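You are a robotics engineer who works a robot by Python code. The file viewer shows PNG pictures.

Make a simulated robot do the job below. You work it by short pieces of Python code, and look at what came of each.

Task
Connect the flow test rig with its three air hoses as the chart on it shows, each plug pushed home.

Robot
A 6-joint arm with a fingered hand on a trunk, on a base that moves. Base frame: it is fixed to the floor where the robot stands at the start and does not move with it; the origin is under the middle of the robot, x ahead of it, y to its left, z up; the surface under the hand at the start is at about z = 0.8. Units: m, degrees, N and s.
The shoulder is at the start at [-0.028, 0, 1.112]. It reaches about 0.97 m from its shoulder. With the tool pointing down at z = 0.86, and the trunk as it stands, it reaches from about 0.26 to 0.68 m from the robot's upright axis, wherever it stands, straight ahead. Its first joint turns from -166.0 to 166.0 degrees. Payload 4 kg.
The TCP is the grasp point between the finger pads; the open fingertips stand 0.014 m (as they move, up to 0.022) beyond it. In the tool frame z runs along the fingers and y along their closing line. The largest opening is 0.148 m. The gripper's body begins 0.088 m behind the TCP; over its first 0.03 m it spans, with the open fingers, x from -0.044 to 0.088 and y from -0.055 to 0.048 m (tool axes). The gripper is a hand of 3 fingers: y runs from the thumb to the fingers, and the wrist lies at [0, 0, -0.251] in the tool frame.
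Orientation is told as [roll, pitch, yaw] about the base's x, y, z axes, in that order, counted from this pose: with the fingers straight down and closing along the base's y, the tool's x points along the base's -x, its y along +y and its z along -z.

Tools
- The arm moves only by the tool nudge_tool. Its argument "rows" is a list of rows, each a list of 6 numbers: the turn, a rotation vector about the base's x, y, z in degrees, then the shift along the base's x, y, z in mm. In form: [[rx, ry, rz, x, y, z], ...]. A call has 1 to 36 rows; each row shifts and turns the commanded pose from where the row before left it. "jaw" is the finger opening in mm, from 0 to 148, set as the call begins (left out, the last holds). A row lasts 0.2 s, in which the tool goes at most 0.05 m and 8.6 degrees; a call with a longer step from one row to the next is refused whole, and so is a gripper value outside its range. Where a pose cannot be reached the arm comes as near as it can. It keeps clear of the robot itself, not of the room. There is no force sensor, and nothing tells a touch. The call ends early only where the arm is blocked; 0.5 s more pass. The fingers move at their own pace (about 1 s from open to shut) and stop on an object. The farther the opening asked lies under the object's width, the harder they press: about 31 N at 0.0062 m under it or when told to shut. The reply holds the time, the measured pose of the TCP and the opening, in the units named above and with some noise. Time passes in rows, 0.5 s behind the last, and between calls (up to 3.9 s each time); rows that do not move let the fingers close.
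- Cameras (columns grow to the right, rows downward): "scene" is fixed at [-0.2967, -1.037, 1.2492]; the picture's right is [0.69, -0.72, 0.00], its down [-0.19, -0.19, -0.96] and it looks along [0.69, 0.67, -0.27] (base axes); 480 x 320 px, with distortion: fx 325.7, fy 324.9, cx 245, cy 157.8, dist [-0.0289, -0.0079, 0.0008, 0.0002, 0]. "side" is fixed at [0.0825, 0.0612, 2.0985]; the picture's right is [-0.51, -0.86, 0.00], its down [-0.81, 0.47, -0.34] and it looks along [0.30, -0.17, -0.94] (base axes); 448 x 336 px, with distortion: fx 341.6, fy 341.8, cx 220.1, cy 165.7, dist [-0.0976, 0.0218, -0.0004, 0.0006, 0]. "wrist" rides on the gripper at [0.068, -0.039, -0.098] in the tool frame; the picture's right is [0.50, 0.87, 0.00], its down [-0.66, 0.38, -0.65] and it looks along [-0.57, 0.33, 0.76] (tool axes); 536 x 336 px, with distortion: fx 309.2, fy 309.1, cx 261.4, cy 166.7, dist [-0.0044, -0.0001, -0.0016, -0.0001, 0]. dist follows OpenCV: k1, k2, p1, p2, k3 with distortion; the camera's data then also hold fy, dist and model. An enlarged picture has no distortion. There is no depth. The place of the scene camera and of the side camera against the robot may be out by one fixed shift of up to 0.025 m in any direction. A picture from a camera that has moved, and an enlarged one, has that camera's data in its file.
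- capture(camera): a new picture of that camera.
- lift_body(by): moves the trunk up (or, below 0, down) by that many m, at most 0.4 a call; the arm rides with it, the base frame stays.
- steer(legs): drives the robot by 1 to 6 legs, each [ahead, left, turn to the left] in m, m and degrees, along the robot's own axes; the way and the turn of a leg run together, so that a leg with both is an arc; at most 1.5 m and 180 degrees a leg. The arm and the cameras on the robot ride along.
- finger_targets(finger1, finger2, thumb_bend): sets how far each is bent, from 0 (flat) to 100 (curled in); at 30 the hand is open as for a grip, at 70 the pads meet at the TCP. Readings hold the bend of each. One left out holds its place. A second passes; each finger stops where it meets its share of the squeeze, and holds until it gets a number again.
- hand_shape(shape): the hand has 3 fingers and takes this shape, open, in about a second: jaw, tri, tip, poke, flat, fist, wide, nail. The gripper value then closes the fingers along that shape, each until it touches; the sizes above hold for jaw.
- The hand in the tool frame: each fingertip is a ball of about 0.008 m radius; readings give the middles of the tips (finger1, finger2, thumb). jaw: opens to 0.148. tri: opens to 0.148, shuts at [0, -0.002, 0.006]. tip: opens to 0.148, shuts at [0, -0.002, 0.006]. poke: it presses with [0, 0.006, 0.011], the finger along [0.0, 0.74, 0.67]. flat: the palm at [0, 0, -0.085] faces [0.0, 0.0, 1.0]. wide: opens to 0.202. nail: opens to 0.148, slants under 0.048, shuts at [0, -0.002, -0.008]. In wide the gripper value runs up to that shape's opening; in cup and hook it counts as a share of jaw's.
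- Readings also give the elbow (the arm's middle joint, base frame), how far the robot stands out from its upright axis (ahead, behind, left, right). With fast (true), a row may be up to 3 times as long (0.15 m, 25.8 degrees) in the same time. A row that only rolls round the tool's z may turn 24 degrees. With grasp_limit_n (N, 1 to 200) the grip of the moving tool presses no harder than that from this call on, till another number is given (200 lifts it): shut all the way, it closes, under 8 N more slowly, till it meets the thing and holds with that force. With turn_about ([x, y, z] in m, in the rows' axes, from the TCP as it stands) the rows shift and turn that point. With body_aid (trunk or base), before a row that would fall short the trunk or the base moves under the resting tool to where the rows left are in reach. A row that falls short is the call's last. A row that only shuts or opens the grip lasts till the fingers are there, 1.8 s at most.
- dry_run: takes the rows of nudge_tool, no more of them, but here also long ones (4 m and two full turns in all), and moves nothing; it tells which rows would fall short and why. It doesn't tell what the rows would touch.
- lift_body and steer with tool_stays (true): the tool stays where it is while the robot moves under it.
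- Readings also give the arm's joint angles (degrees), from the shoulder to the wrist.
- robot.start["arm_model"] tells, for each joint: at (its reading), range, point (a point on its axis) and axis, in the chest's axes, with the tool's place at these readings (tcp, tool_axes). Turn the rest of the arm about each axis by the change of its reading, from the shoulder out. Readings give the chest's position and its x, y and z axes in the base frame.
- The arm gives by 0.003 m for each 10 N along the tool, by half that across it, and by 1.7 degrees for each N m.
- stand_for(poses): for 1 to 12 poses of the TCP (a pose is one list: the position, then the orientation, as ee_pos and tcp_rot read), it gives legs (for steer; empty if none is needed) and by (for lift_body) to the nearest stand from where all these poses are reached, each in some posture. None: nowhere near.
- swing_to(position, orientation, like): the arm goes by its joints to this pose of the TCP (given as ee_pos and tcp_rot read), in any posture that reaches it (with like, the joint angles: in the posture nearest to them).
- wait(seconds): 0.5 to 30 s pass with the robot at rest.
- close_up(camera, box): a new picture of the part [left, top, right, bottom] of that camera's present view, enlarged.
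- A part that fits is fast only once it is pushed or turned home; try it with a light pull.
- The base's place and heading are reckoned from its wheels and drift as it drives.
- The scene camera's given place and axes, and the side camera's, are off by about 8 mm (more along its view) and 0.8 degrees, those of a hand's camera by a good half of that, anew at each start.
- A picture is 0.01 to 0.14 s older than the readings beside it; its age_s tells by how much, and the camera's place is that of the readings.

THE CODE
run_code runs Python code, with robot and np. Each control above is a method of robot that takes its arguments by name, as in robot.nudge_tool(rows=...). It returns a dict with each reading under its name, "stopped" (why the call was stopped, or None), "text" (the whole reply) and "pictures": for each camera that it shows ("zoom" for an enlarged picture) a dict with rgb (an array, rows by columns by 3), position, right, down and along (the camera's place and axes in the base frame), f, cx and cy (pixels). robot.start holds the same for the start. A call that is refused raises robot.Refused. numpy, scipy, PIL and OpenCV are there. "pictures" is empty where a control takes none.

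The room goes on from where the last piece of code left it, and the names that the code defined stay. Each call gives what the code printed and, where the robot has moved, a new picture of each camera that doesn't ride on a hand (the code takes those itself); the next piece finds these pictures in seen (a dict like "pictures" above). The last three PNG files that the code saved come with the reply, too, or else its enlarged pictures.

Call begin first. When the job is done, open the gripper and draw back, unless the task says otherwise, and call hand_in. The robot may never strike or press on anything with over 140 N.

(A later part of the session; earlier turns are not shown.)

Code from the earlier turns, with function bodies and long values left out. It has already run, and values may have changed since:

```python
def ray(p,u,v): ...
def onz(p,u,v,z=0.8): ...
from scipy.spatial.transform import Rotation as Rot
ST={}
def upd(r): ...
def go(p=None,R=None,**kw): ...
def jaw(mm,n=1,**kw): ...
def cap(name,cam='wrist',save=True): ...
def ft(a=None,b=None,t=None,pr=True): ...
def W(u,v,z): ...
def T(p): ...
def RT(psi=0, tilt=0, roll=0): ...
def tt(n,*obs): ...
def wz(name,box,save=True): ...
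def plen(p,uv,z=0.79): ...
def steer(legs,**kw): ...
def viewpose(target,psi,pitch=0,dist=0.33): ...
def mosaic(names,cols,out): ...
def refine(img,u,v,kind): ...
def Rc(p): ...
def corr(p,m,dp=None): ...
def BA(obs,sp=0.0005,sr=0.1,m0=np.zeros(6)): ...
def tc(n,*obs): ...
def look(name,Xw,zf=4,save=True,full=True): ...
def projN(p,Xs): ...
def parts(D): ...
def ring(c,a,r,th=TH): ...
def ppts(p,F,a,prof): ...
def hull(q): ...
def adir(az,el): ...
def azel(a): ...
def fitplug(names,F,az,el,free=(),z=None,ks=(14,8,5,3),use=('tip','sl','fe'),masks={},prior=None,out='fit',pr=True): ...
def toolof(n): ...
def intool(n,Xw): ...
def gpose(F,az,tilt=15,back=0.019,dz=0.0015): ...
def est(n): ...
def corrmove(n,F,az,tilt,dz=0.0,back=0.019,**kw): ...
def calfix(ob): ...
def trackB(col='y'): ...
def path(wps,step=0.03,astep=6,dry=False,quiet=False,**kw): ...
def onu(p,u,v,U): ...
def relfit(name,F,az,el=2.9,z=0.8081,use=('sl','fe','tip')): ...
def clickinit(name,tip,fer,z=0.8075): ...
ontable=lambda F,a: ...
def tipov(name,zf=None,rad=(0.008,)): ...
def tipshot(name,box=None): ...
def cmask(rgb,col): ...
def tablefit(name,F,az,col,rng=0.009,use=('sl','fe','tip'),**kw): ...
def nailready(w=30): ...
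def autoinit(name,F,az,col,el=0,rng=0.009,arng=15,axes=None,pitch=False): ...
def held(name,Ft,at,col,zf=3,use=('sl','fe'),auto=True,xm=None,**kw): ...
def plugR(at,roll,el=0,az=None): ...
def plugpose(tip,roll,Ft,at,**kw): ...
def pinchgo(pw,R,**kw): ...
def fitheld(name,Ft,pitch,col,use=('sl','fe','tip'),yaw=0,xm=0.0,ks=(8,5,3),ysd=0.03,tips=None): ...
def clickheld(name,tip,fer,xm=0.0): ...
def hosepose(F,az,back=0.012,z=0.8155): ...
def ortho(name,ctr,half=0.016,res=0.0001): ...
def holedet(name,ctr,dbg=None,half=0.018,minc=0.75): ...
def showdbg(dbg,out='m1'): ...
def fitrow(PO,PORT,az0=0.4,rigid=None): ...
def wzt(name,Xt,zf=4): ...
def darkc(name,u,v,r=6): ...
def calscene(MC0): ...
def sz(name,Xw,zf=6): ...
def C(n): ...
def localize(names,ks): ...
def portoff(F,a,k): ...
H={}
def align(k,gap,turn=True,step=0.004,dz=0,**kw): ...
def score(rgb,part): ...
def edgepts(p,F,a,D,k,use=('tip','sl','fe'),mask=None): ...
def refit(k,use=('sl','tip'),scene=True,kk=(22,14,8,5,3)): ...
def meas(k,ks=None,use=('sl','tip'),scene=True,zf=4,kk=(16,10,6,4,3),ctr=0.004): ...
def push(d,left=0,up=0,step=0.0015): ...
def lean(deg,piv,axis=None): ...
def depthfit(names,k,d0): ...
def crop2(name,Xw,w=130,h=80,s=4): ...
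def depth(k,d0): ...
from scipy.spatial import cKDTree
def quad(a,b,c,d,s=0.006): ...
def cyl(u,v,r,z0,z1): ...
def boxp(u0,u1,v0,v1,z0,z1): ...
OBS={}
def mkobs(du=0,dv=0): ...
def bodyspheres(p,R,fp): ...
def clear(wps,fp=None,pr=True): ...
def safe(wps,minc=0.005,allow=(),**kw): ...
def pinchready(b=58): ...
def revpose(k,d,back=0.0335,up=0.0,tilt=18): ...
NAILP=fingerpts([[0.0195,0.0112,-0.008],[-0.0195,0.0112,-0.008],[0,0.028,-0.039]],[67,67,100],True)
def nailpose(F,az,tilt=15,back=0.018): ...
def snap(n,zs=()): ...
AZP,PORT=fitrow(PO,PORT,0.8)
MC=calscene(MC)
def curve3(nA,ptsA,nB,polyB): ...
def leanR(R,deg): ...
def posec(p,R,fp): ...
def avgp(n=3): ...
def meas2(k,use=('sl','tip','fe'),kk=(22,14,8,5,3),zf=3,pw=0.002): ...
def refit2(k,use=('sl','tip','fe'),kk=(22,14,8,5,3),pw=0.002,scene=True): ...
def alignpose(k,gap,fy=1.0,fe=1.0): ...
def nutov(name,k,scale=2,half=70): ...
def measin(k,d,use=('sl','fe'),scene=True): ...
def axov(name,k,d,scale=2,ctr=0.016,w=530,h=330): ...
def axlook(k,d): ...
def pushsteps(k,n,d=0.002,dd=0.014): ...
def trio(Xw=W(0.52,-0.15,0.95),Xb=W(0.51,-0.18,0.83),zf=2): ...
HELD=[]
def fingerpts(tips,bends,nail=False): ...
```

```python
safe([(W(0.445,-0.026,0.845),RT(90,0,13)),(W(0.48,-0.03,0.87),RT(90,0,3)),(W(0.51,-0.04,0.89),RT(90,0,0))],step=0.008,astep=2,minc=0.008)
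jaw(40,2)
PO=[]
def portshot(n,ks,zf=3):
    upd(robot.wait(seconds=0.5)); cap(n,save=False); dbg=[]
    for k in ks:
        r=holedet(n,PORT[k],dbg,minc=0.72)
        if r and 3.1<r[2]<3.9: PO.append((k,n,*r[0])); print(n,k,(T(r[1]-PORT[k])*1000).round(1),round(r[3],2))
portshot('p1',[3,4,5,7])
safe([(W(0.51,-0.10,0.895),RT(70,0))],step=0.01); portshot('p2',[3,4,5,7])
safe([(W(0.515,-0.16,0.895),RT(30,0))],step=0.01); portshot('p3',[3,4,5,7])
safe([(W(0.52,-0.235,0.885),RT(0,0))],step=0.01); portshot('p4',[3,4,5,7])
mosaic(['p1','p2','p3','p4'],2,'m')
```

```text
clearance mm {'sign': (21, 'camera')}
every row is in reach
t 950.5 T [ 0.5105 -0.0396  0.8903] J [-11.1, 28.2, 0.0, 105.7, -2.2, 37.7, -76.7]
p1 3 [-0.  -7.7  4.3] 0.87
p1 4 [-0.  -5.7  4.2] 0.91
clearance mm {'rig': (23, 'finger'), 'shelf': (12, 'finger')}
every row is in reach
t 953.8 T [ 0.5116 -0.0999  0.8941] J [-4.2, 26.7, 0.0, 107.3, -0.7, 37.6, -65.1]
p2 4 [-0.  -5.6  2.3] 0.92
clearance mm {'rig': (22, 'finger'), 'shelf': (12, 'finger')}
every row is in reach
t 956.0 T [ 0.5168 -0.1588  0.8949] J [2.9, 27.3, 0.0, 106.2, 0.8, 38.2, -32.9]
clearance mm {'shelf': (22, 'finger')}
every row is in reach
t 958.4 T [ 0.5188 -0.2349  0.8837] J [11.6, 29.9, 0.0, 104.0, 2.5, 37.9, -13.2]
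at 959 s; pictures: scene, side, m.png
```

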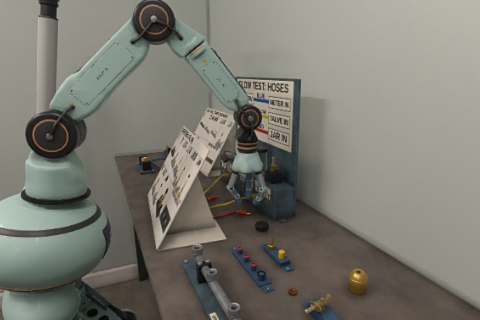

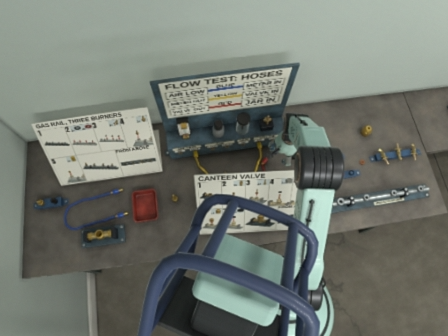

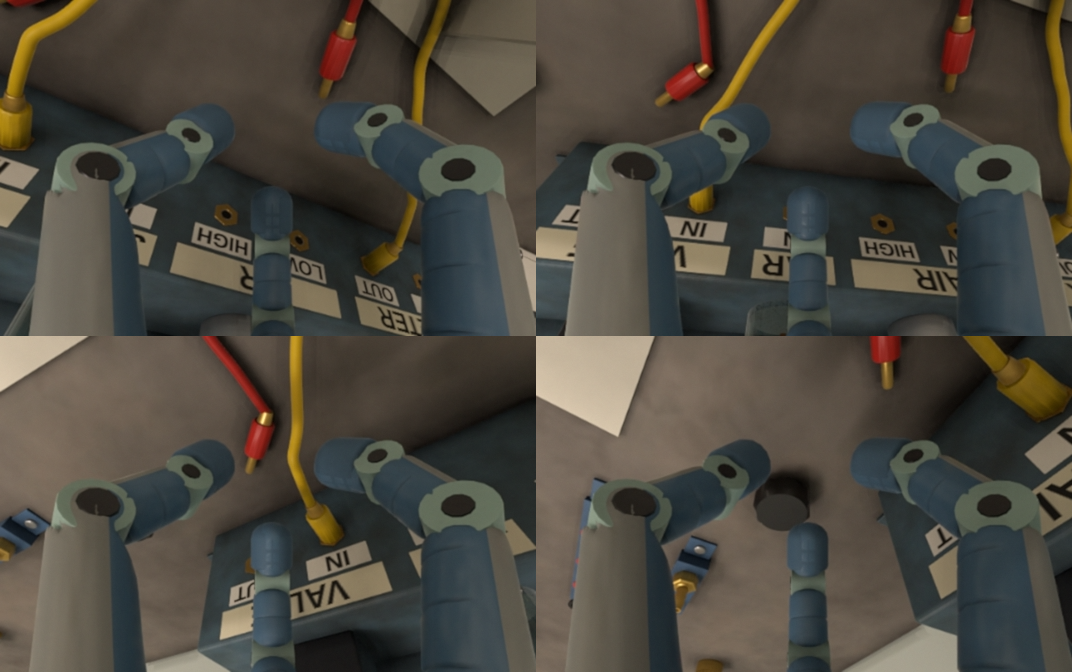

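```python
safe([(W(0.512,-0.295,0.895),RT(65,0))],step=0.01,minc=0.008); portshot('p5',[3,4,5,7])
safe([(W(0.512,-0.25,0.895),RT(95,0))],step=0.01,minc=0.008); portshot('p6',[3,4,5,7])
safe([(W(0.512,-0.175,0.895),RT(75,0))],step=0.01,minc=0.008); portshot('p7',[3,4,5,7])
jaw(12,3)
safe([(W(0.52,-0.2,0.895),RT(20,4)),(W(0.54,-0.29,0.875),RT(5,12))],step=0.01,minc=0.008); portshot('p8',[3,4,5,7])
safe([(W(0.54,-0.24,0.89),RT(5,12)),(W(0.54,-0.17,0.89),RT(5,12))],step=0.01,minc=0.008); portshot('p9',[3,4,5,7])
mosaic(['p5','p6','p7','p8','p9'],2,'m')
PORT0=dict(PORT); az_,PN=fitrow(PO,PORT,0.88)
```

```text
every row is in reach
t 961.6 T [ 0.5147 -0.2953  0.894 ] J [18.6, 30.0, 0.0, 101.7, 4.2, 40.4, -86.2]
p5 7 [-0.  -5.   1.2] 0.93
clearance mm {'shelf': (25, 'finger')}
every row is in reach
t 963.4 T [ 0.5138 -0.248   0.8956] J [13.3, 28.4, 0.0, 104.6, 2.8, 38.8, -110.1]
p6 7 [ 0.  -6.2  3.1] 0.88
clearance mm {'rig': (24, 'finger'), 'shelf': (17, 'finger')}
every row is in reach
t 965.8 T [ 0.5143 -0.1734  0.8963] J [4.5, 27.0, 0.0, 106.7, 0.9, 38.0, -80.0]
p7 5 [-0.  -7.7  4.8] 0.91
p7 7 [-0.  -3.9  4.6] 0.92
clearance mm {'shelf': (25, 'finger')}
every row is in reach
t 973.2 T [ 0.5418 -0.2903  0.8751] J [19.2, 30.5, 0.0, 106.7, 17.5, 25.0, -38.5]
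p8 7 [-0.  -4.4  3.7] 0.94
clearance mm {'rig': (23, 'finger')}
every row is in reach
t 976.6 T [ 0.5416 -0.1694  0.8887] J [4.8, 25.8, 0.0, 112.0, 6.4, 22.4, -14.9]
p9 5 [-0.  -4.9  2.8] 0.93
row [ 0.5926  0.851   0.8274  0.0314 -0.028  -0.0931 -0.2174] sd [0.0011 0.001  0.1978 0.0013 0.0009 0.0009 0.0005] rms 0.09
{1: [0.5892, 0.1626, 0.851], 2: [0.59, 0.1027, 0.851], 3: [0.5911, 0.0314, 0.851], 4: [0.5919, -0.028, 0.851], 5: [0.5929, -0.0931, 0.851], 6: [0.5938, -0.1573, 0.851], 7: [0.5947, -0.2174, 0.851]}
at 977 s; pictures: scene, side, m.png
```

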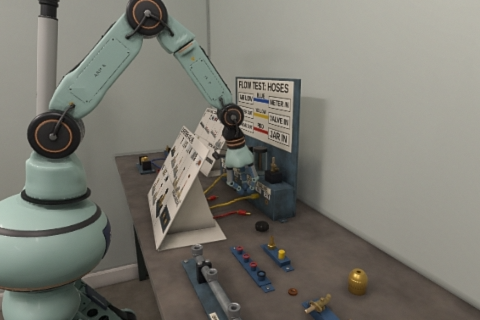

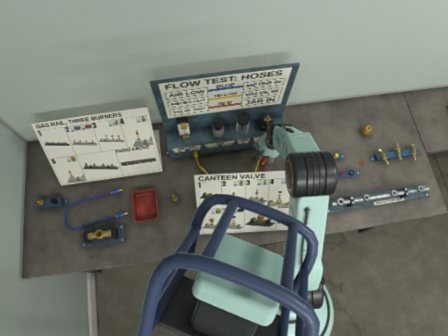

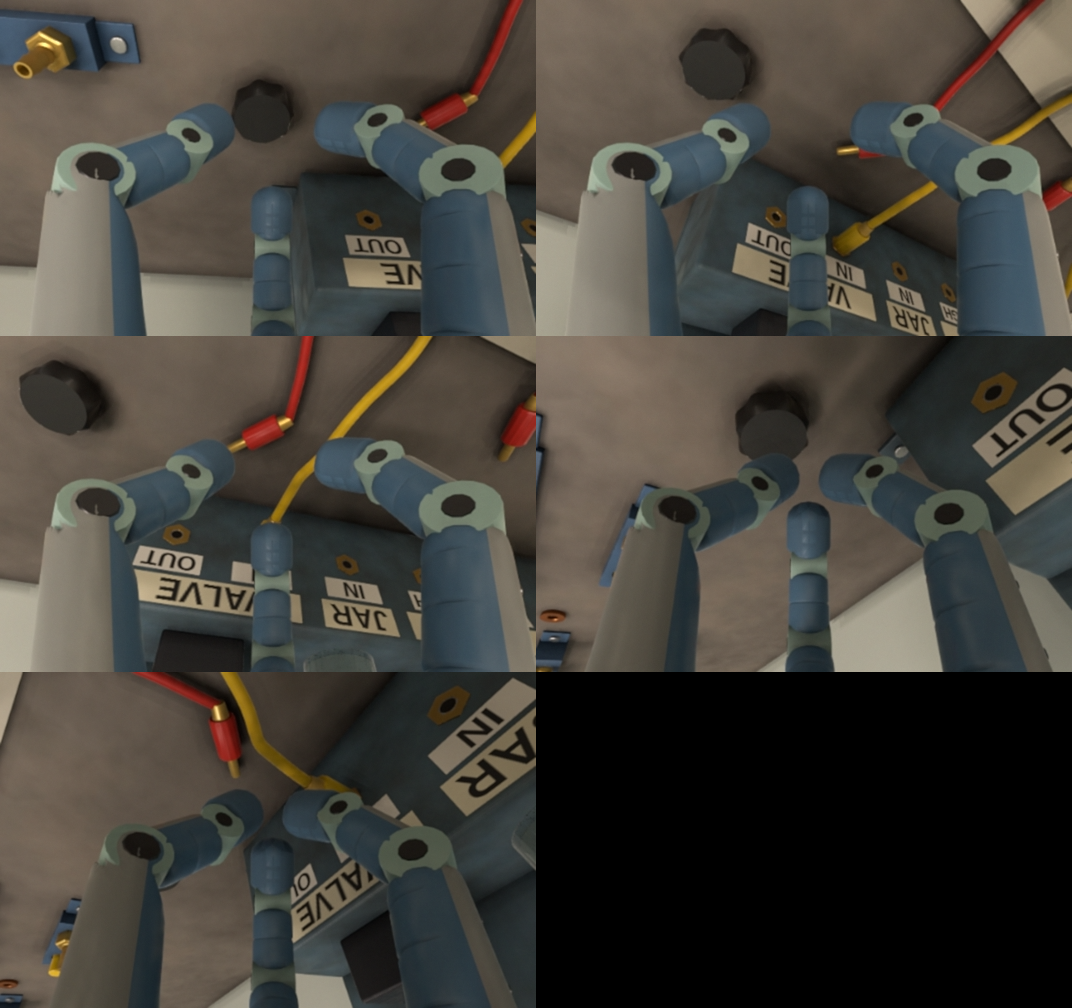

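```python
PORT.update(PN); AZP=az_; MC=calscene(MC); DU,DV=0.0034,-0.0042; mkobs(DU,DV)
t1=tc('tip',('p9',235,778-672),('p7',229,449-336),('p2',656-536,104),('p3',249,474-336)); f1=tc('fer',('p9',219,705-672),('p7',292,421-336),('p2',711-536,67),('p3',268,413-336))
a=(t1-f1)/np.linalg.norm(t1-f1); F=(t1+f1)/2+a*0.008
look('a5',F-a*0.01,4,save=False); sz('a6',F,6)
FB,aB,_=fitplug(['a5','a6'],F,*azel(a),ks=(16,10,6,4,3),out='m')
print('tip',T(FB+aB*0.016),'fer',T(FB-aB*0.032))
yl=curve3('p9',[(230,5),(245,40),(258,70),(285,95),(308,110)],'p7',[(425,0),(405,35),(360,75),(335,100),(305,135),(290,160),(275,187)])
```

```text
scene [30.6289 -0.9753 13.4027] [ 1.1042 -0.5489 -0.243 ] [ 0.1  0.9 -0.4 -1.   0.3 -0.1 -0.1 -0.2  0.   0.4]
tip [ 0.5467 -0.1948  0.8108] [0.0009, 0.0004, 0.0006, 0.0013]
fer [ 0.5147 -0.1597  0.8096] [0.0012, 0.0009, 0.0011, 0.0007]
F [ 0.5364 -0.1838  0.809 ] az,el [-46.21  -0.12] med 0.67 {}
tip [ 0.5475 -0.1954  0.809 ] fer [ 0.5143 -0.1607  0.8091]
(230, 5) [ 0.5055 -0.1393  0.8369] 0.1
(245, 40) [ 0.5166 -0.1463  0.844 ] 0.1
(258, 70) [ 0.5265 -0.1524  0.8512] 0.0
(285, 95) [ 0.544  -0.1555  0.854 ] 0.1
(308, 110) [ 0.5605 -0.1567  0.8536] 0.0
at 977 s; pictures: m.png
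```

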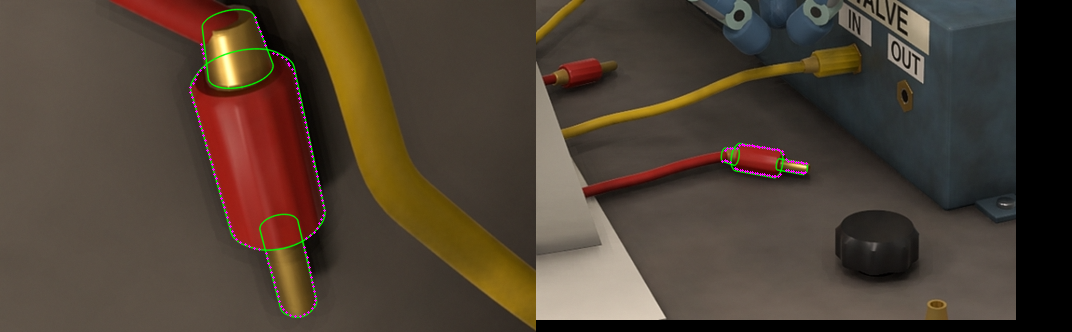

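```python
def tube(pts,r,ds=0.003):
    pts=np.array(pts); out=[]
    for a_,b_ in zip(pts[:-1],pts[1:]):
        d=b_-a_; L=np.linalg.norm(d); d/=L; e1=np.cross(d,[0,0,1.]); e1/=np.linalg.norm(e1); e2=np.cross(d,e1)
        for s in np.arange(0,L+1e-9,ds):
            for th in np.linspace(0,2*np.pi,10,endpoint=False): out.append(a_+d*s+r*(np.cos(th)*e1+np.sin(th)*e2))
    return np.array(out)
def plugobs(ks):
    n=adir(AZP,0); OBS['plugs']=cKDTree(np.vstack([np.vstack([tube([PORT[k],PORT[k]-n*0.025],0.0075),tube([PORT[k]-n*0.025,PORT[k]-n*0.033],0.0045)]) for k in ks]))
plugobs([2,6])
OBS['yhose']=cKDTree(tube([W(*x) for x in [(0.56,-0.157,0.853),(0.5265,-0.1524,0.851),(0.5055,-0.139,0.837),(0.445,-0.112,0.81)]],0.003))
for az in (0,-20,-40):
    print('az',az)
    for v in (-0.21,-0.22,-0.23,-0.24,-0.25):
        out=[]
        for u in (0.50,0.51,0.52,0.53,0.54,0.55):
            F=W(u,v,0.8075)+adir(az,0)*0.018; p,R=nailpose(F,az,13); c=posec(p,R,NAILP); out.append('%3d%s'%(c[0],c[1][:2]))
        print(v,out)
```

```text
az 0
-0.21 ['-13yh', '-14yh', '-13yh', '-11yh', '-10yh', '-12pl']
-0.22 [' -5si', ' -7yh', ' -8yh', ' -9yh', '-10yh', '-13pl']
-0.23 [' -4si', '  2yh', '  1yh', '  0yh', ' -3pl', ' -6pl']
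-0.24 [' -3si', '  0sm', ' -5sm', ' -6sm', ' -4sm', '  1sm']
-0.25 [' -3si', ' -7sm', '-11sm', '-10sm', '-12sm', ' -6sm']
az -20
-0.21 [' -9yh', ' -9yh', '-10yh', '-14pl', '-12pl', '-12pl']
-0.22 [' -3si', '  0yh', ' -3pl', ' -6pl', ' -7pl', ' -7pl']
-0.23 [' -2si', '  6si', '  6pl', '  3pl', '  2sm', ' -4ri']
-0.24 [' -2si', '  7si', '  1sm', ' -5sm', ' -8sm', ' -7sm']
-0.25 [' -1si', '  3sm', ' -6sm', '-12sm', ' -8sm', '-10sm']
az -40
-0.21 ['  4si', '  1pl', ' -2pl', ' -2pl', ' -9ri', '-10ri']
-0.22 ['  5si', '  9pl', '  8pl', '  1ri', ' -9ri', '-10ri']
-0.23 ['  5si', ' 14si', ' 11ri', '  1ri', ' -8ri', '-10ri']
-0.24 ['  6si', ' 15si', ' 12ri', '  2ri', ' -8ri', '-10ri']
-0.25 ['  7si', ' 15si', '  7sm', ' -2sm', ' -9sm', '-12sm']
at 977 s; pictures: none, as the robot has not moved
```

```python
hc=curve3('p5',[(477,90),(484,70),(492,50),(502,28),(512,8)],'a6',[(190,155),(150,164),(100,179),(50,190)])
hc2=curve3('p6',[(942-536,100),(970-536,68),(1000-536,35),(1030-536,5)],'a6',[(190,155),(150,164),(100,179),(50,190)])
```

```text
(477, 90) [ 0.5094 -0.1608  0.8081] 0.1
(484, 70) [ 0.4956 -0.1648  0.8094] 0.1
(492, 50) [ 0.4834 -0.167   0.8095] 0.1
(502, 28) [ 0.4715 -0.1673  0.808 ] 0.2
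(512, 8) [ 0.4614 -0.1671  0.8068] 0.0
(406, 100) [ 0.4747 -0.167   0.8083] 0.1
(434, 68) [ 0.4507 -0.171   0.8082] 0.1
(464, 35) [ 0.4292 -0.176   0.811 ] 3.4
(494, 5) [ 0.4139 -0.1869  0.8252] 28.9
at 977 s; pictures: none, as the robot has not moved
```

```python
Rg=RT(98,0); pg=W(0.476,-0.167,0.8155)+Rg[:,1]*0.002
safe([(W(0.52,-0.2,0.895),RT(20,3)),(W(0.50,-0.215,0.885),RT(70,0)),(W(0.485,-0.215,0.87),Rg)],step=0.01,minc=0.006)
jaw(19,3)
safe([(W(0.477,-0.205,0.833),Rg),(pg+[0,0,0.016],Rg)],step=0.005,minc=0.005,allow=('yhose',))
e=avgp(2)-ST['cp']; print(T(e)*1000); go(pg-e,Rg,step=0.004); upd(robot.wait(seconds=0.5)); cap('a1',save=False); sz('a2',pg,5)
mosaic(['a1','a2'],2,'m')
```

```text
clearance mm {'yhose': (21, 'finger')}
every row is in reach
t 981.1 T [ 0.4867 -0.2154  0.8704] J [10.1, 27.9, 0.0, 111.5, 2.9, 32.7, -110.1]
clearance mm {'sign': (12, 'camera'), 'yhose': (-10, 'finger')}
every row is in reach
t 985.8 T [ 0.4754 -0.1651  0.8315] J [3.9, 31.2, 0.0, 114.7, 1.5, 26.0, -102.6]
[-0.2118 -0.1806  0.    ]
t 988.2 T [ 0.4771 -0.1656  0.8172] J [3.9, 33.2, 0.0, 114.2, 1.7, 24.5, -102.8]
at 989 s; pictures: scene, side, m.png
```

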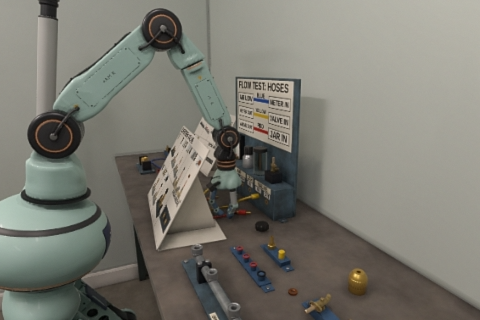

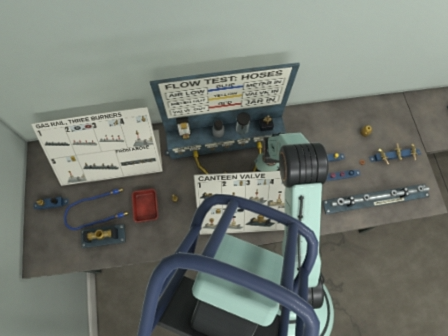

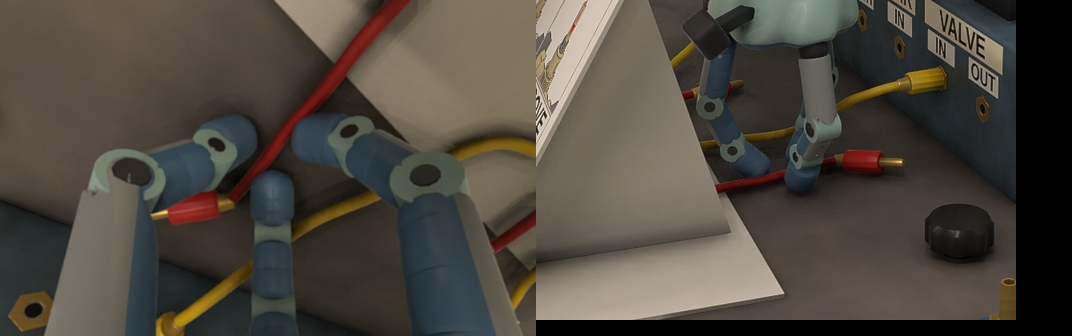

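```python
go(ST['cp']-[0,0,0.001],None); jaw(0,3,grasp_limit_n=14); print(ST['r']['fingertips'])
Rl=leanR(RT(80,0),-8)
safe([(W(0.48,-0.195,0.828),leanR(RT(92,0),-3)),(W(0.487,-0.225,0.86),leanR(RT(85,0),-6)),(W(0.50,-0.248,0.885),Rl)],step=0.005,astep=2,minc=0.006,allow=('yhose',))
upd(robot.wait(seconds=1.5)); cap('a1',save=False); sz('a2',W(0.52,-0.24,0.84),4.5); mosaic(['a1','a2'],2,'m')
```

```text
t 989.5 T [ 0.4766 -0.166   0.8147] J [3.9, 33.4, 0.0, 114.2, 1.7, 24.3, -102.8]
[[0.0084, 0.0044, 0.008], [-0.0082, 0.006, 0.0084], [-0.0003, -0.0078, 0.008]]
clearance mm {'sign': (15, 'camera'), 'yhose': (-7, 'finger')}
every row is in reach
t 996.4 T [ 0.5016 -0.2487  0.8862] J [12.8, 32.0, 0.0, 99.7, 0.0, 47.8, -92.2]
at 1000 s; pictures: scene, side, m.png
```

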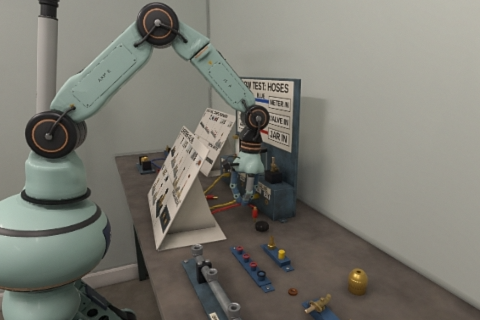

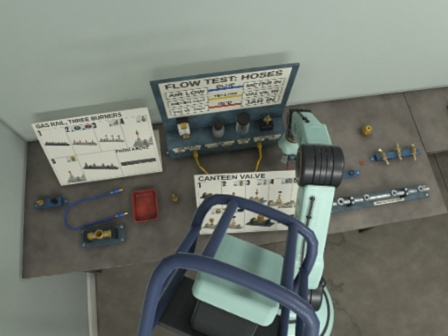

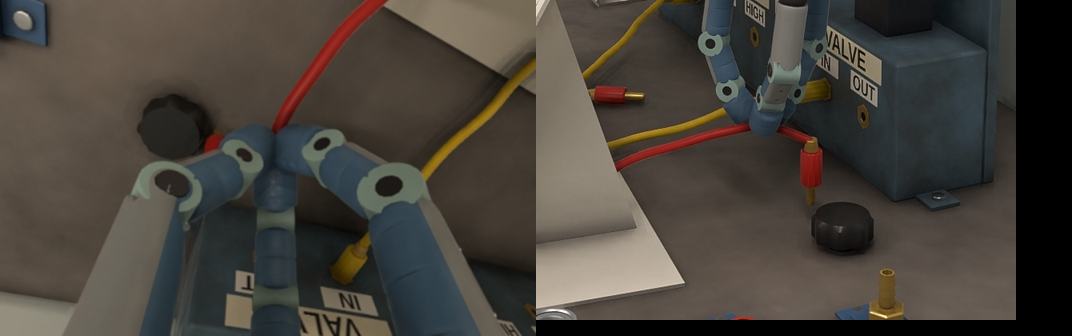

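```python
s=T(tc('sleeve low',('a1',216,146),('a2',275,182)))
o,d=ray(C('a2'),275,139); o,d=T(o),T(d); k_=((s[:2]-o[:2])@d[:2])/(d[:2]@d[:2]); fe=o+k_*d; print('fer',fe)
t=T(ST['cp']); sh=np.array([0.539,-0.259])-fe[:2]; print(sh); t[:2]+=sh; z0=t[2]-(fe[2]-0.848)
hd=np.radians(140); wps=[(W(*t),None)]
for th in (0,15,30,45,60,72,80):
    s_=0.048*np.sin(np.radians(th)); wps.append((W(t[0]+s_*np.cos(hd),t[1]+s_*np.sin(hd),max(z0-0.048*(1-np.cos(np.radians(th)))-0.0005*(th>0),0.818)),None))
print(T(wps[-1][0])); safe(wps,step=0.004,minc=0.004,allow=('yhose',))
upd(robot.wait(seconds=1)); cap('a1',save=False); sz('a2',W(0.51,-0.22,0.83),4.5); mosaic(['a1','a2'],2,'m')
```

```text
sleeve low [ 0.5284 -0.2712  0.8357] [0.0006, 0.0006]
fer [ 0.5286 -0.2713  0.8665]
[0.0104 0.0123]
[ 0.4742 -0.2053  0.8263]
clearance mm {'sign': (16, 'camera'), 'rig': (25, 'finger'), 'yhose': (21, 'finger')}
every row is in reach
t 1007.5 T [ 0.4745 -0.2044  0.8262] J [8.1, 35.3, 0.0, 107.1, -0.1, 37.2, -87.5]
at 1009 s; pictures: scene, side, m.png
```

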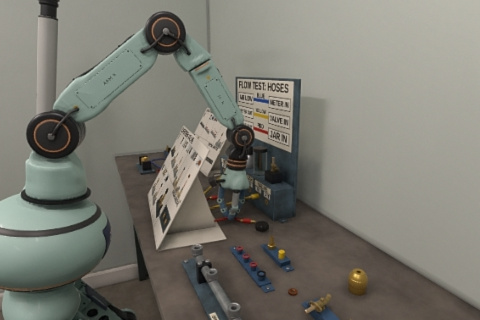

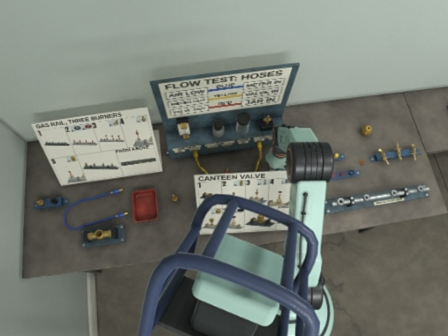

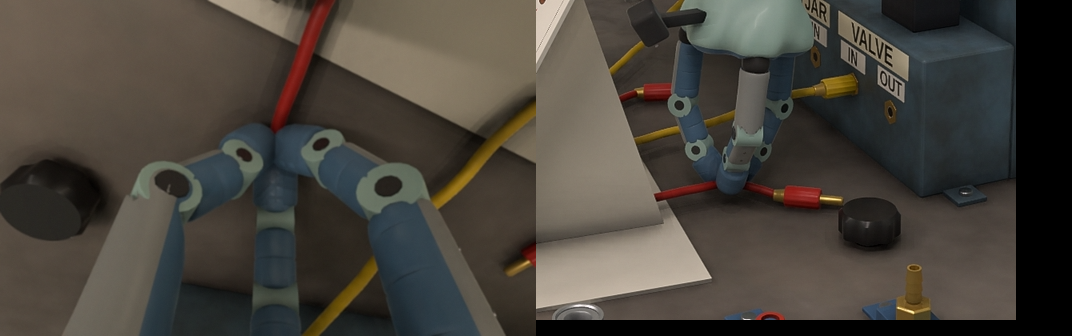

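```python
go(ST['cp']-[0,0,0.003],None,step=0.002)
jaw(5,3,grasp_limit_n=3); sz('b1',W(0.51,-0.22,0.83),4.5); jaw(11,3); jaw(18,3); sz('b2',W(0.51,-0.22,0.83),4.5)
safe([(ST['cp']+[0,0,0.02],None),(W(0.495,-0.215,0.875),RT(60,0)),(W(0.51,-0.24,0.885),RT(0,0)),(W(0.51,-0.265,0.885),RT(-30,0))],step=0.008,minc=0.005,allow=('yhose',))
upd(robot.wait(seconds=1)); sz('a6',W(0.51,-0.22,0.83),6); look('a5',W(0.52,-0.23,0.8075),3,save=False); mosaic(['b2','a6','a5_f','a5'],2,'m')
```

```text
t 1009.4 T [ 0.4749 -0.2044  0.8239] J [8.1, 35.8, 0.0, 106.8, -0.1, 37.0, -87.5]
clearance mm {'sign': (18, 'camera'), 'yhose': (17, 'finger')}
every row is in reach
t 1017.9 T [ 0.5094 -0.2659  0.8869] J [15.4, 29.7, 0.0, 104.2, 3.8, 38.2, 12.2]
at 1019 s; pictures: scene, side, m.png
```

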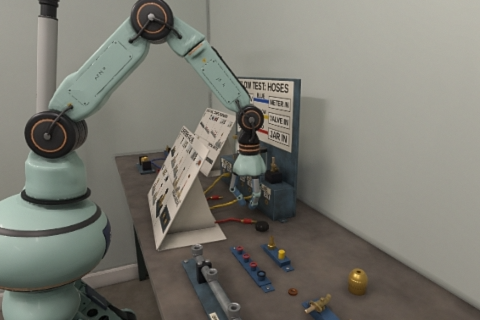

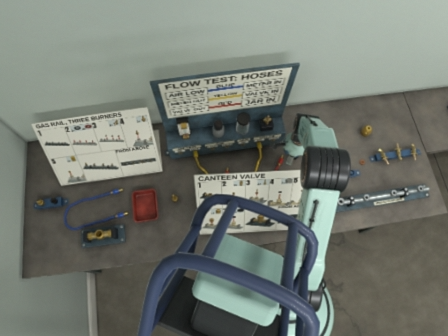

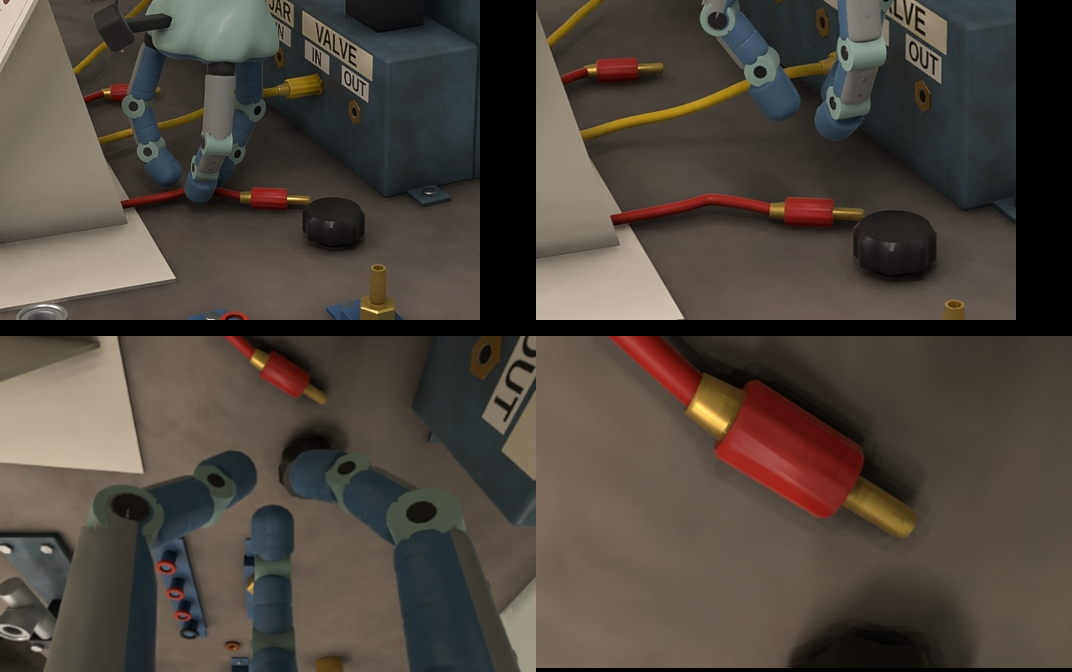

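```python
F0,az0=clickinit('a5',(910-536,527-336),(698-536,395-336)); FB,aB=tablefit('a5',F0,az0,'r'); azB=azel(aB)[0]
for tilt in (13,15,18):
    p,R=nailpose(FB,azB,tilt,0.018); print(tilt,T(p),posec(p,R,NAILP))
print('knob',T(onz(C('p7'),60,398-336,0.82)),T(onz(C('p8'),771-536,432-336,0.82)))
robot.nudge_tool(rows=[[0]*6],grasp_limit_n=200)
safe([(W(0.505,-0.25,0.90),RT(-30,0))],step=0.008)
print(posec(ST['cp'],ST['cR'],fingerpts([[0.071,0.041,0.006],[-0.071,0.041,0.006],[0,-0.082,0.006]],[30,30,30])))
mosaic(['o_a5'],1,'m')
```

```text
F [ 0.5287 -0.246   0.8073] az,el [-30.41   0.1 ] med 0.23 {}
13 [ 0.508  -0.2338  0.8009] (13, 'sign', 'forearm')
15 [ 0.5083 -0.234   0.8006] (6, 'sign', 'forearm')
18 [ 0.5087 -0.2343  0.8001] (-5, 'sign', 'forearm')
knob [ 0.5337 -0.2972  0.82  ] [ 0.5345 -0.2979  0.82  ]
every row is in reach
t 1020.1 T [ 0.5075 -0.25    0.9003] J [13.9, 27.1, 0.0, 105.9, 3.3, 39.0, 14.1]
(8, 'rig', 'finger')
at 1020 s; pictures: scene, side, m.png
```

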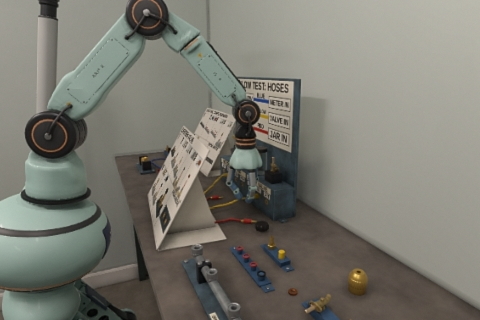

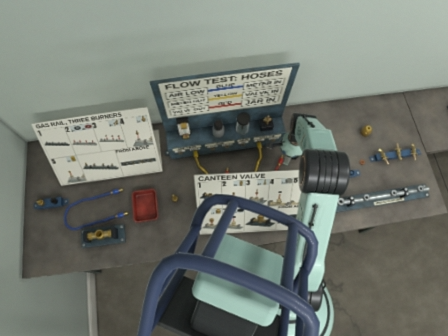

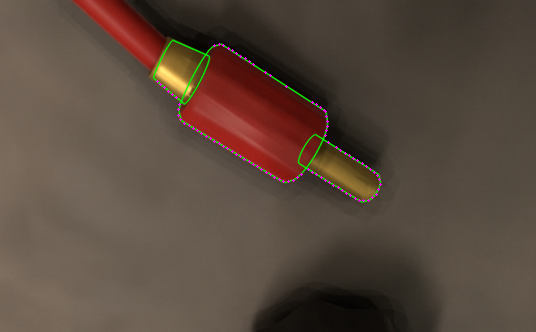

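```python
safe([(W(0.505,-0.25,0.90),RT(-5,0))],step=0.008)
nailready(32)
p,R=nailpose(FB,azB,13,0.018)
safe([(W(0.512,-0.24,0.86),RT(azB,6)),(p+[0,0,0.022],R),(p+[0,0,0.006],R)],step=0.006,astep=3,minc=0.004)
e=avgp()-ST['cp']; print('arm offset',T(e)*1000)
upd(robot.wait(seconds=0.5)); look('a5',FB-aB*0.012,3,save=False)
F2,a2=tablefit('a5',FB,azB,'r',rng=0.004,use=('sl','fe')); tp,tR=toolof('a5'); print('pinch point in tool',tR.T@(F2-a2*0.018-tp)*1000, ST['r']['fingertips'])
sz('a6',FB,6); mosaic(['a5_f','o_a5','a6'],2,'m')
```

```text
every row is in reach
t 1021.3 T [ 0.5062 -0.249   0.9   ] J [13.7, 27.2, 0.0, 105.8, 3.3, 39.0, -10.6]
[66.0, 66.0, 100.0] [[0.0202, 0.0119, -0.0082], [-0.0204, 0.0116, -0.0087], [0.0006, 0.0283, -0.0385]]
clearance mm {'sign': (14, 'wrist'), 'rig': (14, 'finger'), 'small': (19, 'finger'), 'plugs': (17, 'finger'), 'yhose': (20, 'finger')}
every row is in reach
t 1032.7 T [ 0.5087 -0.2344  0.8071] J [9.2, 34.5, 0.0, 116.6, -21.0, 9.1, 42.3]
arm offset [ 0.643  -0.8147  0.3144]
F [ 0.5274 -0.247   0.8075] az,el [-31.17   0.52] med 0.66 {}
pinch point in tool [-0.4757  4.5162  2.1737] [[0.0202, 0.0119, -0.0082], [-0.0204, 0.0116, -0.0087], [-0.0003, 0.0286, -0.0373]]
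at 1035 s; pictures: scene, side, m.png
```

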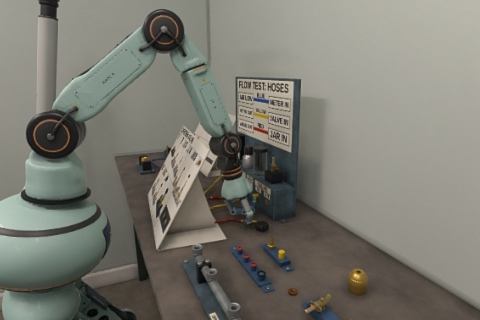

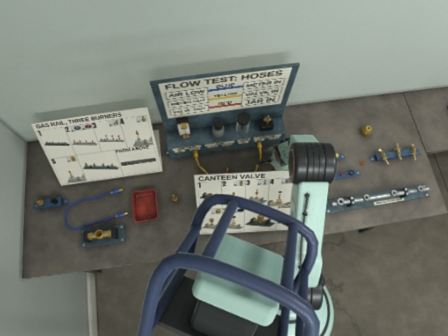

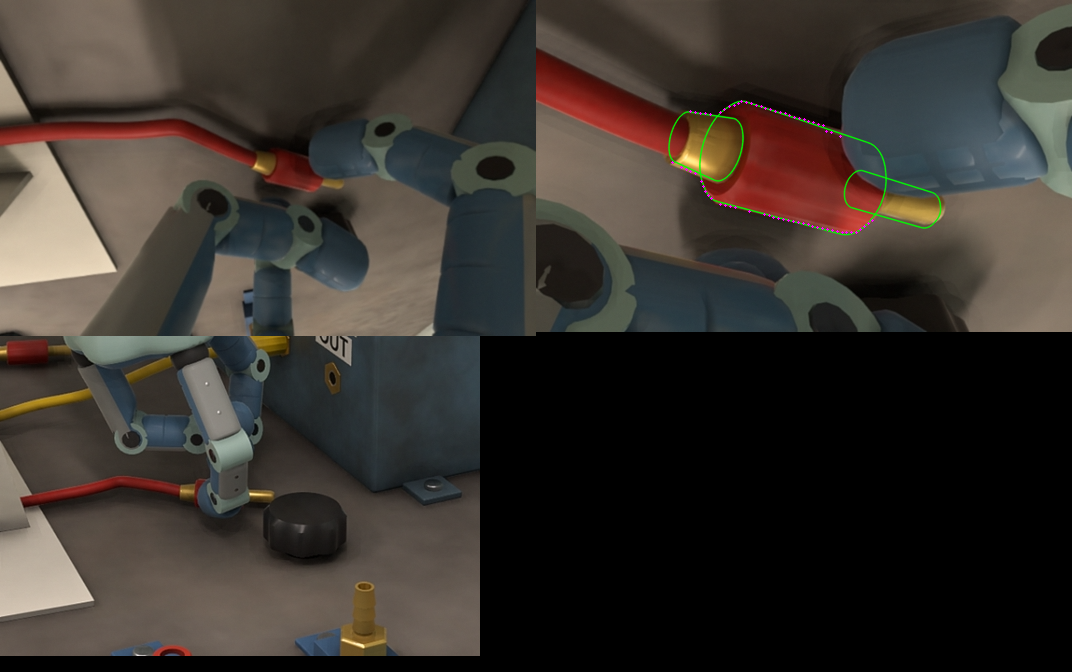

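```python
pp=ST['cp']+R[:,0]*(-0.0004); pp[2]=p[2]+0.001-e[2]
go(pp,R,step=0.002); print('at',T(avgp(2)),'want',T(p))
ft(84,84); upd(robot.wait(seconds=0.5)); print(ST['r']['fingertips'],ST['r']['bend'])
wzt('a2',np.array([0,0.012,0.006]),3)
go(ST['cp']+[0,0,0.014],None,step=0.002)
upd(robot.wait(seconds=0.7)); wzt('h0',np.array([0,0.012,0.006]),3); sz('h1',ST['p'],6); print(ST['r']['fingertips'],ST['r']['bend'])
mosaic(['a2','h0','h0_f','h1'],2,'m')
```

```text
t 1035.7 T [ 0.5086 -0.2361  0.8011] J [9.4, 35.2, 0.0, 116.5, -22.1, 8.5, 43.3]
at [ 0.5085 -0.2361  0.8011] want [ 0.508  -0.2338  0.8009]
(84, 84, None) 0.0326 [70.0, 70.0, 100.0] [[0.0117, 0.0048, 0.0002], [-0.0121, 0.0058, 0.0007], [0.0003, 0.0284, -0.0394]] None
[[0.0117, 0.0048, 0.0002], [-0.0121, 0.0058, 0.0007], [0.0001, 0.0286, -0.0382]] [70.0, 70.0, 100.0]
t 1040.0 T [ 0.5092 -0.2355  0.8145] J [9.4, 33.3, 0.0, 116.9, -19.0, 9.9, 40.1]
[[0.0117, 0.0038, 0.0041], [-0.0127, 0.0035, 0.0036], [0.0001, 0.0278, -0.0386]] [68.0, 69.0, 100.0]
at 1041 s; pictures: scene, side, m.png
```

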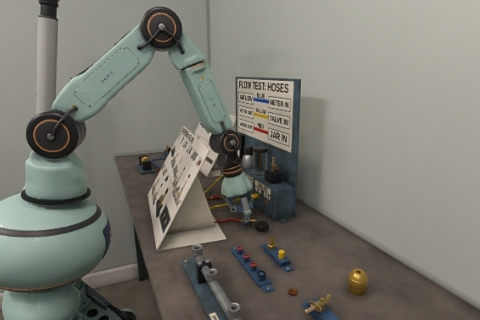

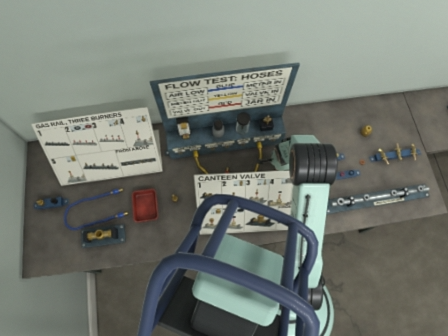

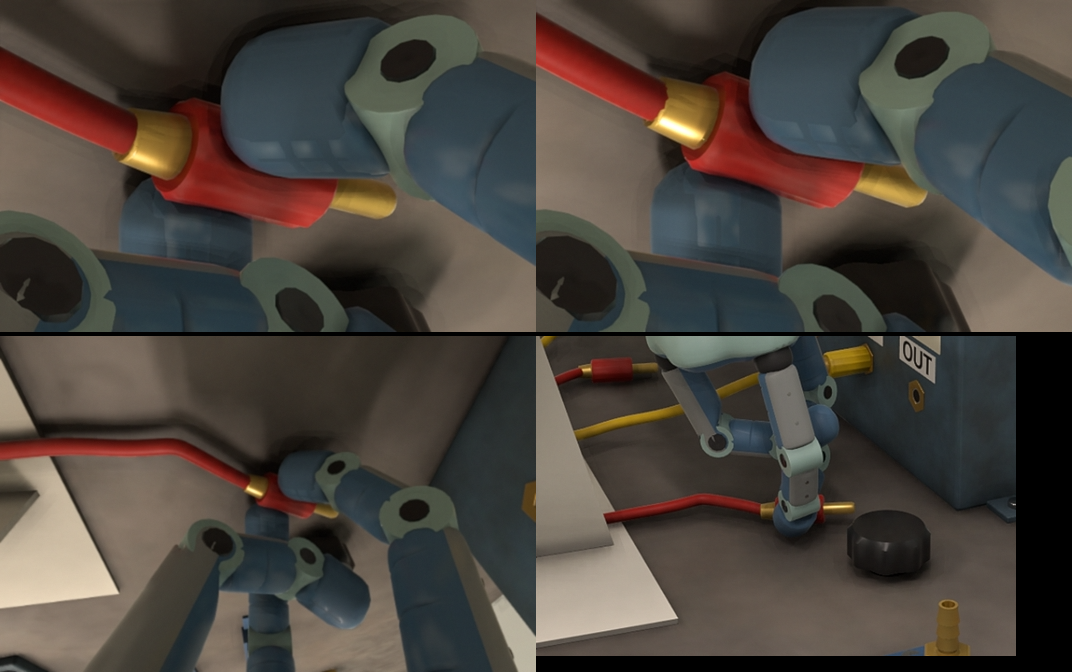

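```python
t1=tc('tip',('h0',922-536,190),('h1',854-536,506-336)); f1=tc('fer',('h0',660-536,103),('h1',762-536,511-336))
a=(t1-f1)/np.linalg.norm(t1-f1); F=(t1+f1)/2+a*0.008; tp,tR=toolof('h0')
F,a,_=fitplug(['h0','h1'],F,*azel(a),ks=(14,8,5,3),out='m')
H.update(F=tR.T@(F-tp),a=tR.T@a,Fw=F,aw=a); print('in tool',H['F']*1000,H['a'])
p_,R_=alignpose(7,0.011,1.0,0.0); print(T(p_))
mid=(ST['cp']+p_)/2+[0,0,0.012]; Rm=Rot.from_rotvec(Rot.from_matrix(R_@ST['cR'].T).as_rotvec()*0.5).as_matrix()@ST['cR']
safe([(mid,Rm),(p_,R_)],step=0.003,astep=1.5,minc=0.004); meas2(7)
```

```text
tip [ 0.5409 -0.253   0.8128] [0.001, 0.001]
fer [ 0.4994 -0.2304  0.8083] [0.0012, 0.0012]
F [ 0.5257 -0.245   0.8111] az,el [-29.29   4.77] med 0.69 {}
in tool [ 1.2187 18.1815  8.4224] [0.019  0.9893 0.1444]
[ 0.5477 -0.217   0.8541]
clearance mm {'sign': (16, 'wrist'), 'rig': (17, 'finger'), 'small': (21, 'finger'), 'plugs': (18, 'finger'), 'yhose': (20, 'finger')}
every row is in reach
t 1045.9 T [ 0.5506 -0.2187  0.8551] J [10.1, 31.0, 0.0, 110.3, 11.0, 17.9, -19.0]
ports seen [] dp [0. 0. 0.]
in tool [ 0.3 18.8  9.8] [0.019 0.99  0.14 ] [[0.0117, 0.0038, 0.0041], [-0.0127, 0.0035, 0.0036], [0.0001, 0.0278, -0.0386]] [68.0, 69.0, 100.0]
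gap 8.2 mm; tip off axis: left -1.66 up 1.55 mm; az -0.1 el 5.0
at 1046 s; pictures: scene, side, m.png, m1.png
```

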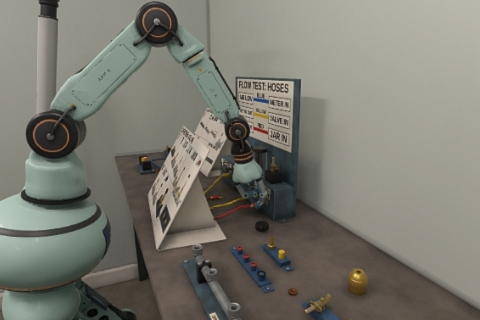

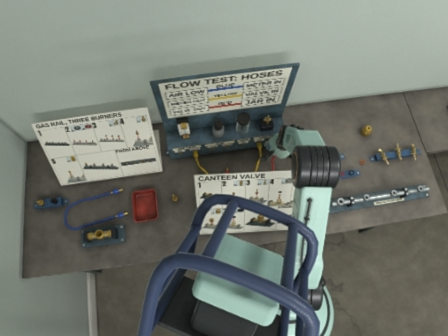

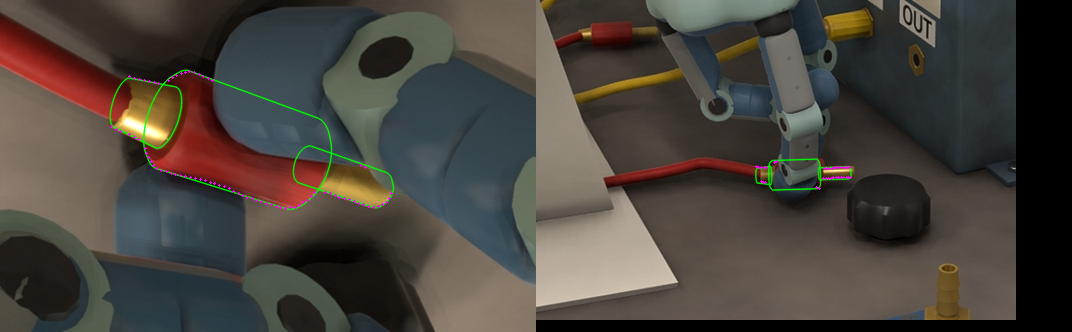

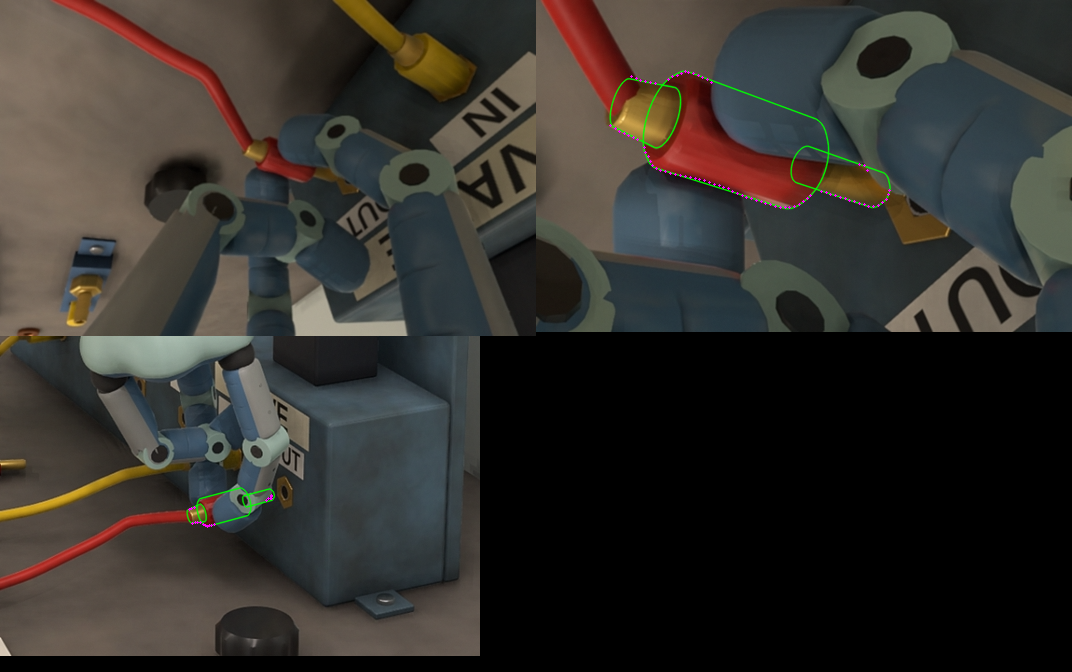

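```python
p_,R_=alignpose(7,0.0045,1.0,0.75); fp=fingerpts(ST['r']['fingertips'],ST['r']['bend']); print(posec(p_+adir(AZP,0)*0.0075,R_,fp))
safe([(p_,R_)],step=0.0015,astep=1.0,minc=0.002); meas2(7); mosaic([nutov('h0',7,3),nutov('h1',7,6,35)],2,'m')
```

```text
(3, 'rig', 'finger')
clearance mm {'rig': (10, 'finger'), 'shelf': (23, 'finger'), 'plugs': (15, 'finger'), 'yhose': (19, 'finger')}
every row is in reach
t 1047.5 T [ 0.5531 -0.2174  0.8557] J [9.6, 32.5, 0.0, 106.0, 6.5, 24.4, -14.4]
ports seen [] dp [0. 0. 0.]
in tool [ 0.7 18.5  9.1] [0.009 0.988 0.153] [[0.0117, 0.0038, 0.0041], [-0.0127, 0.0035, 0.0036], [0.0001, 0.0278, -0.0386]] [68.0, 69.0, 100.0]
gap 6.2 mm; tip off axis: left 0.42 up -2.15 mm; az -0.5 el 0.4
at 1048 s; pictures: scene, side, m1.png, m.png
```

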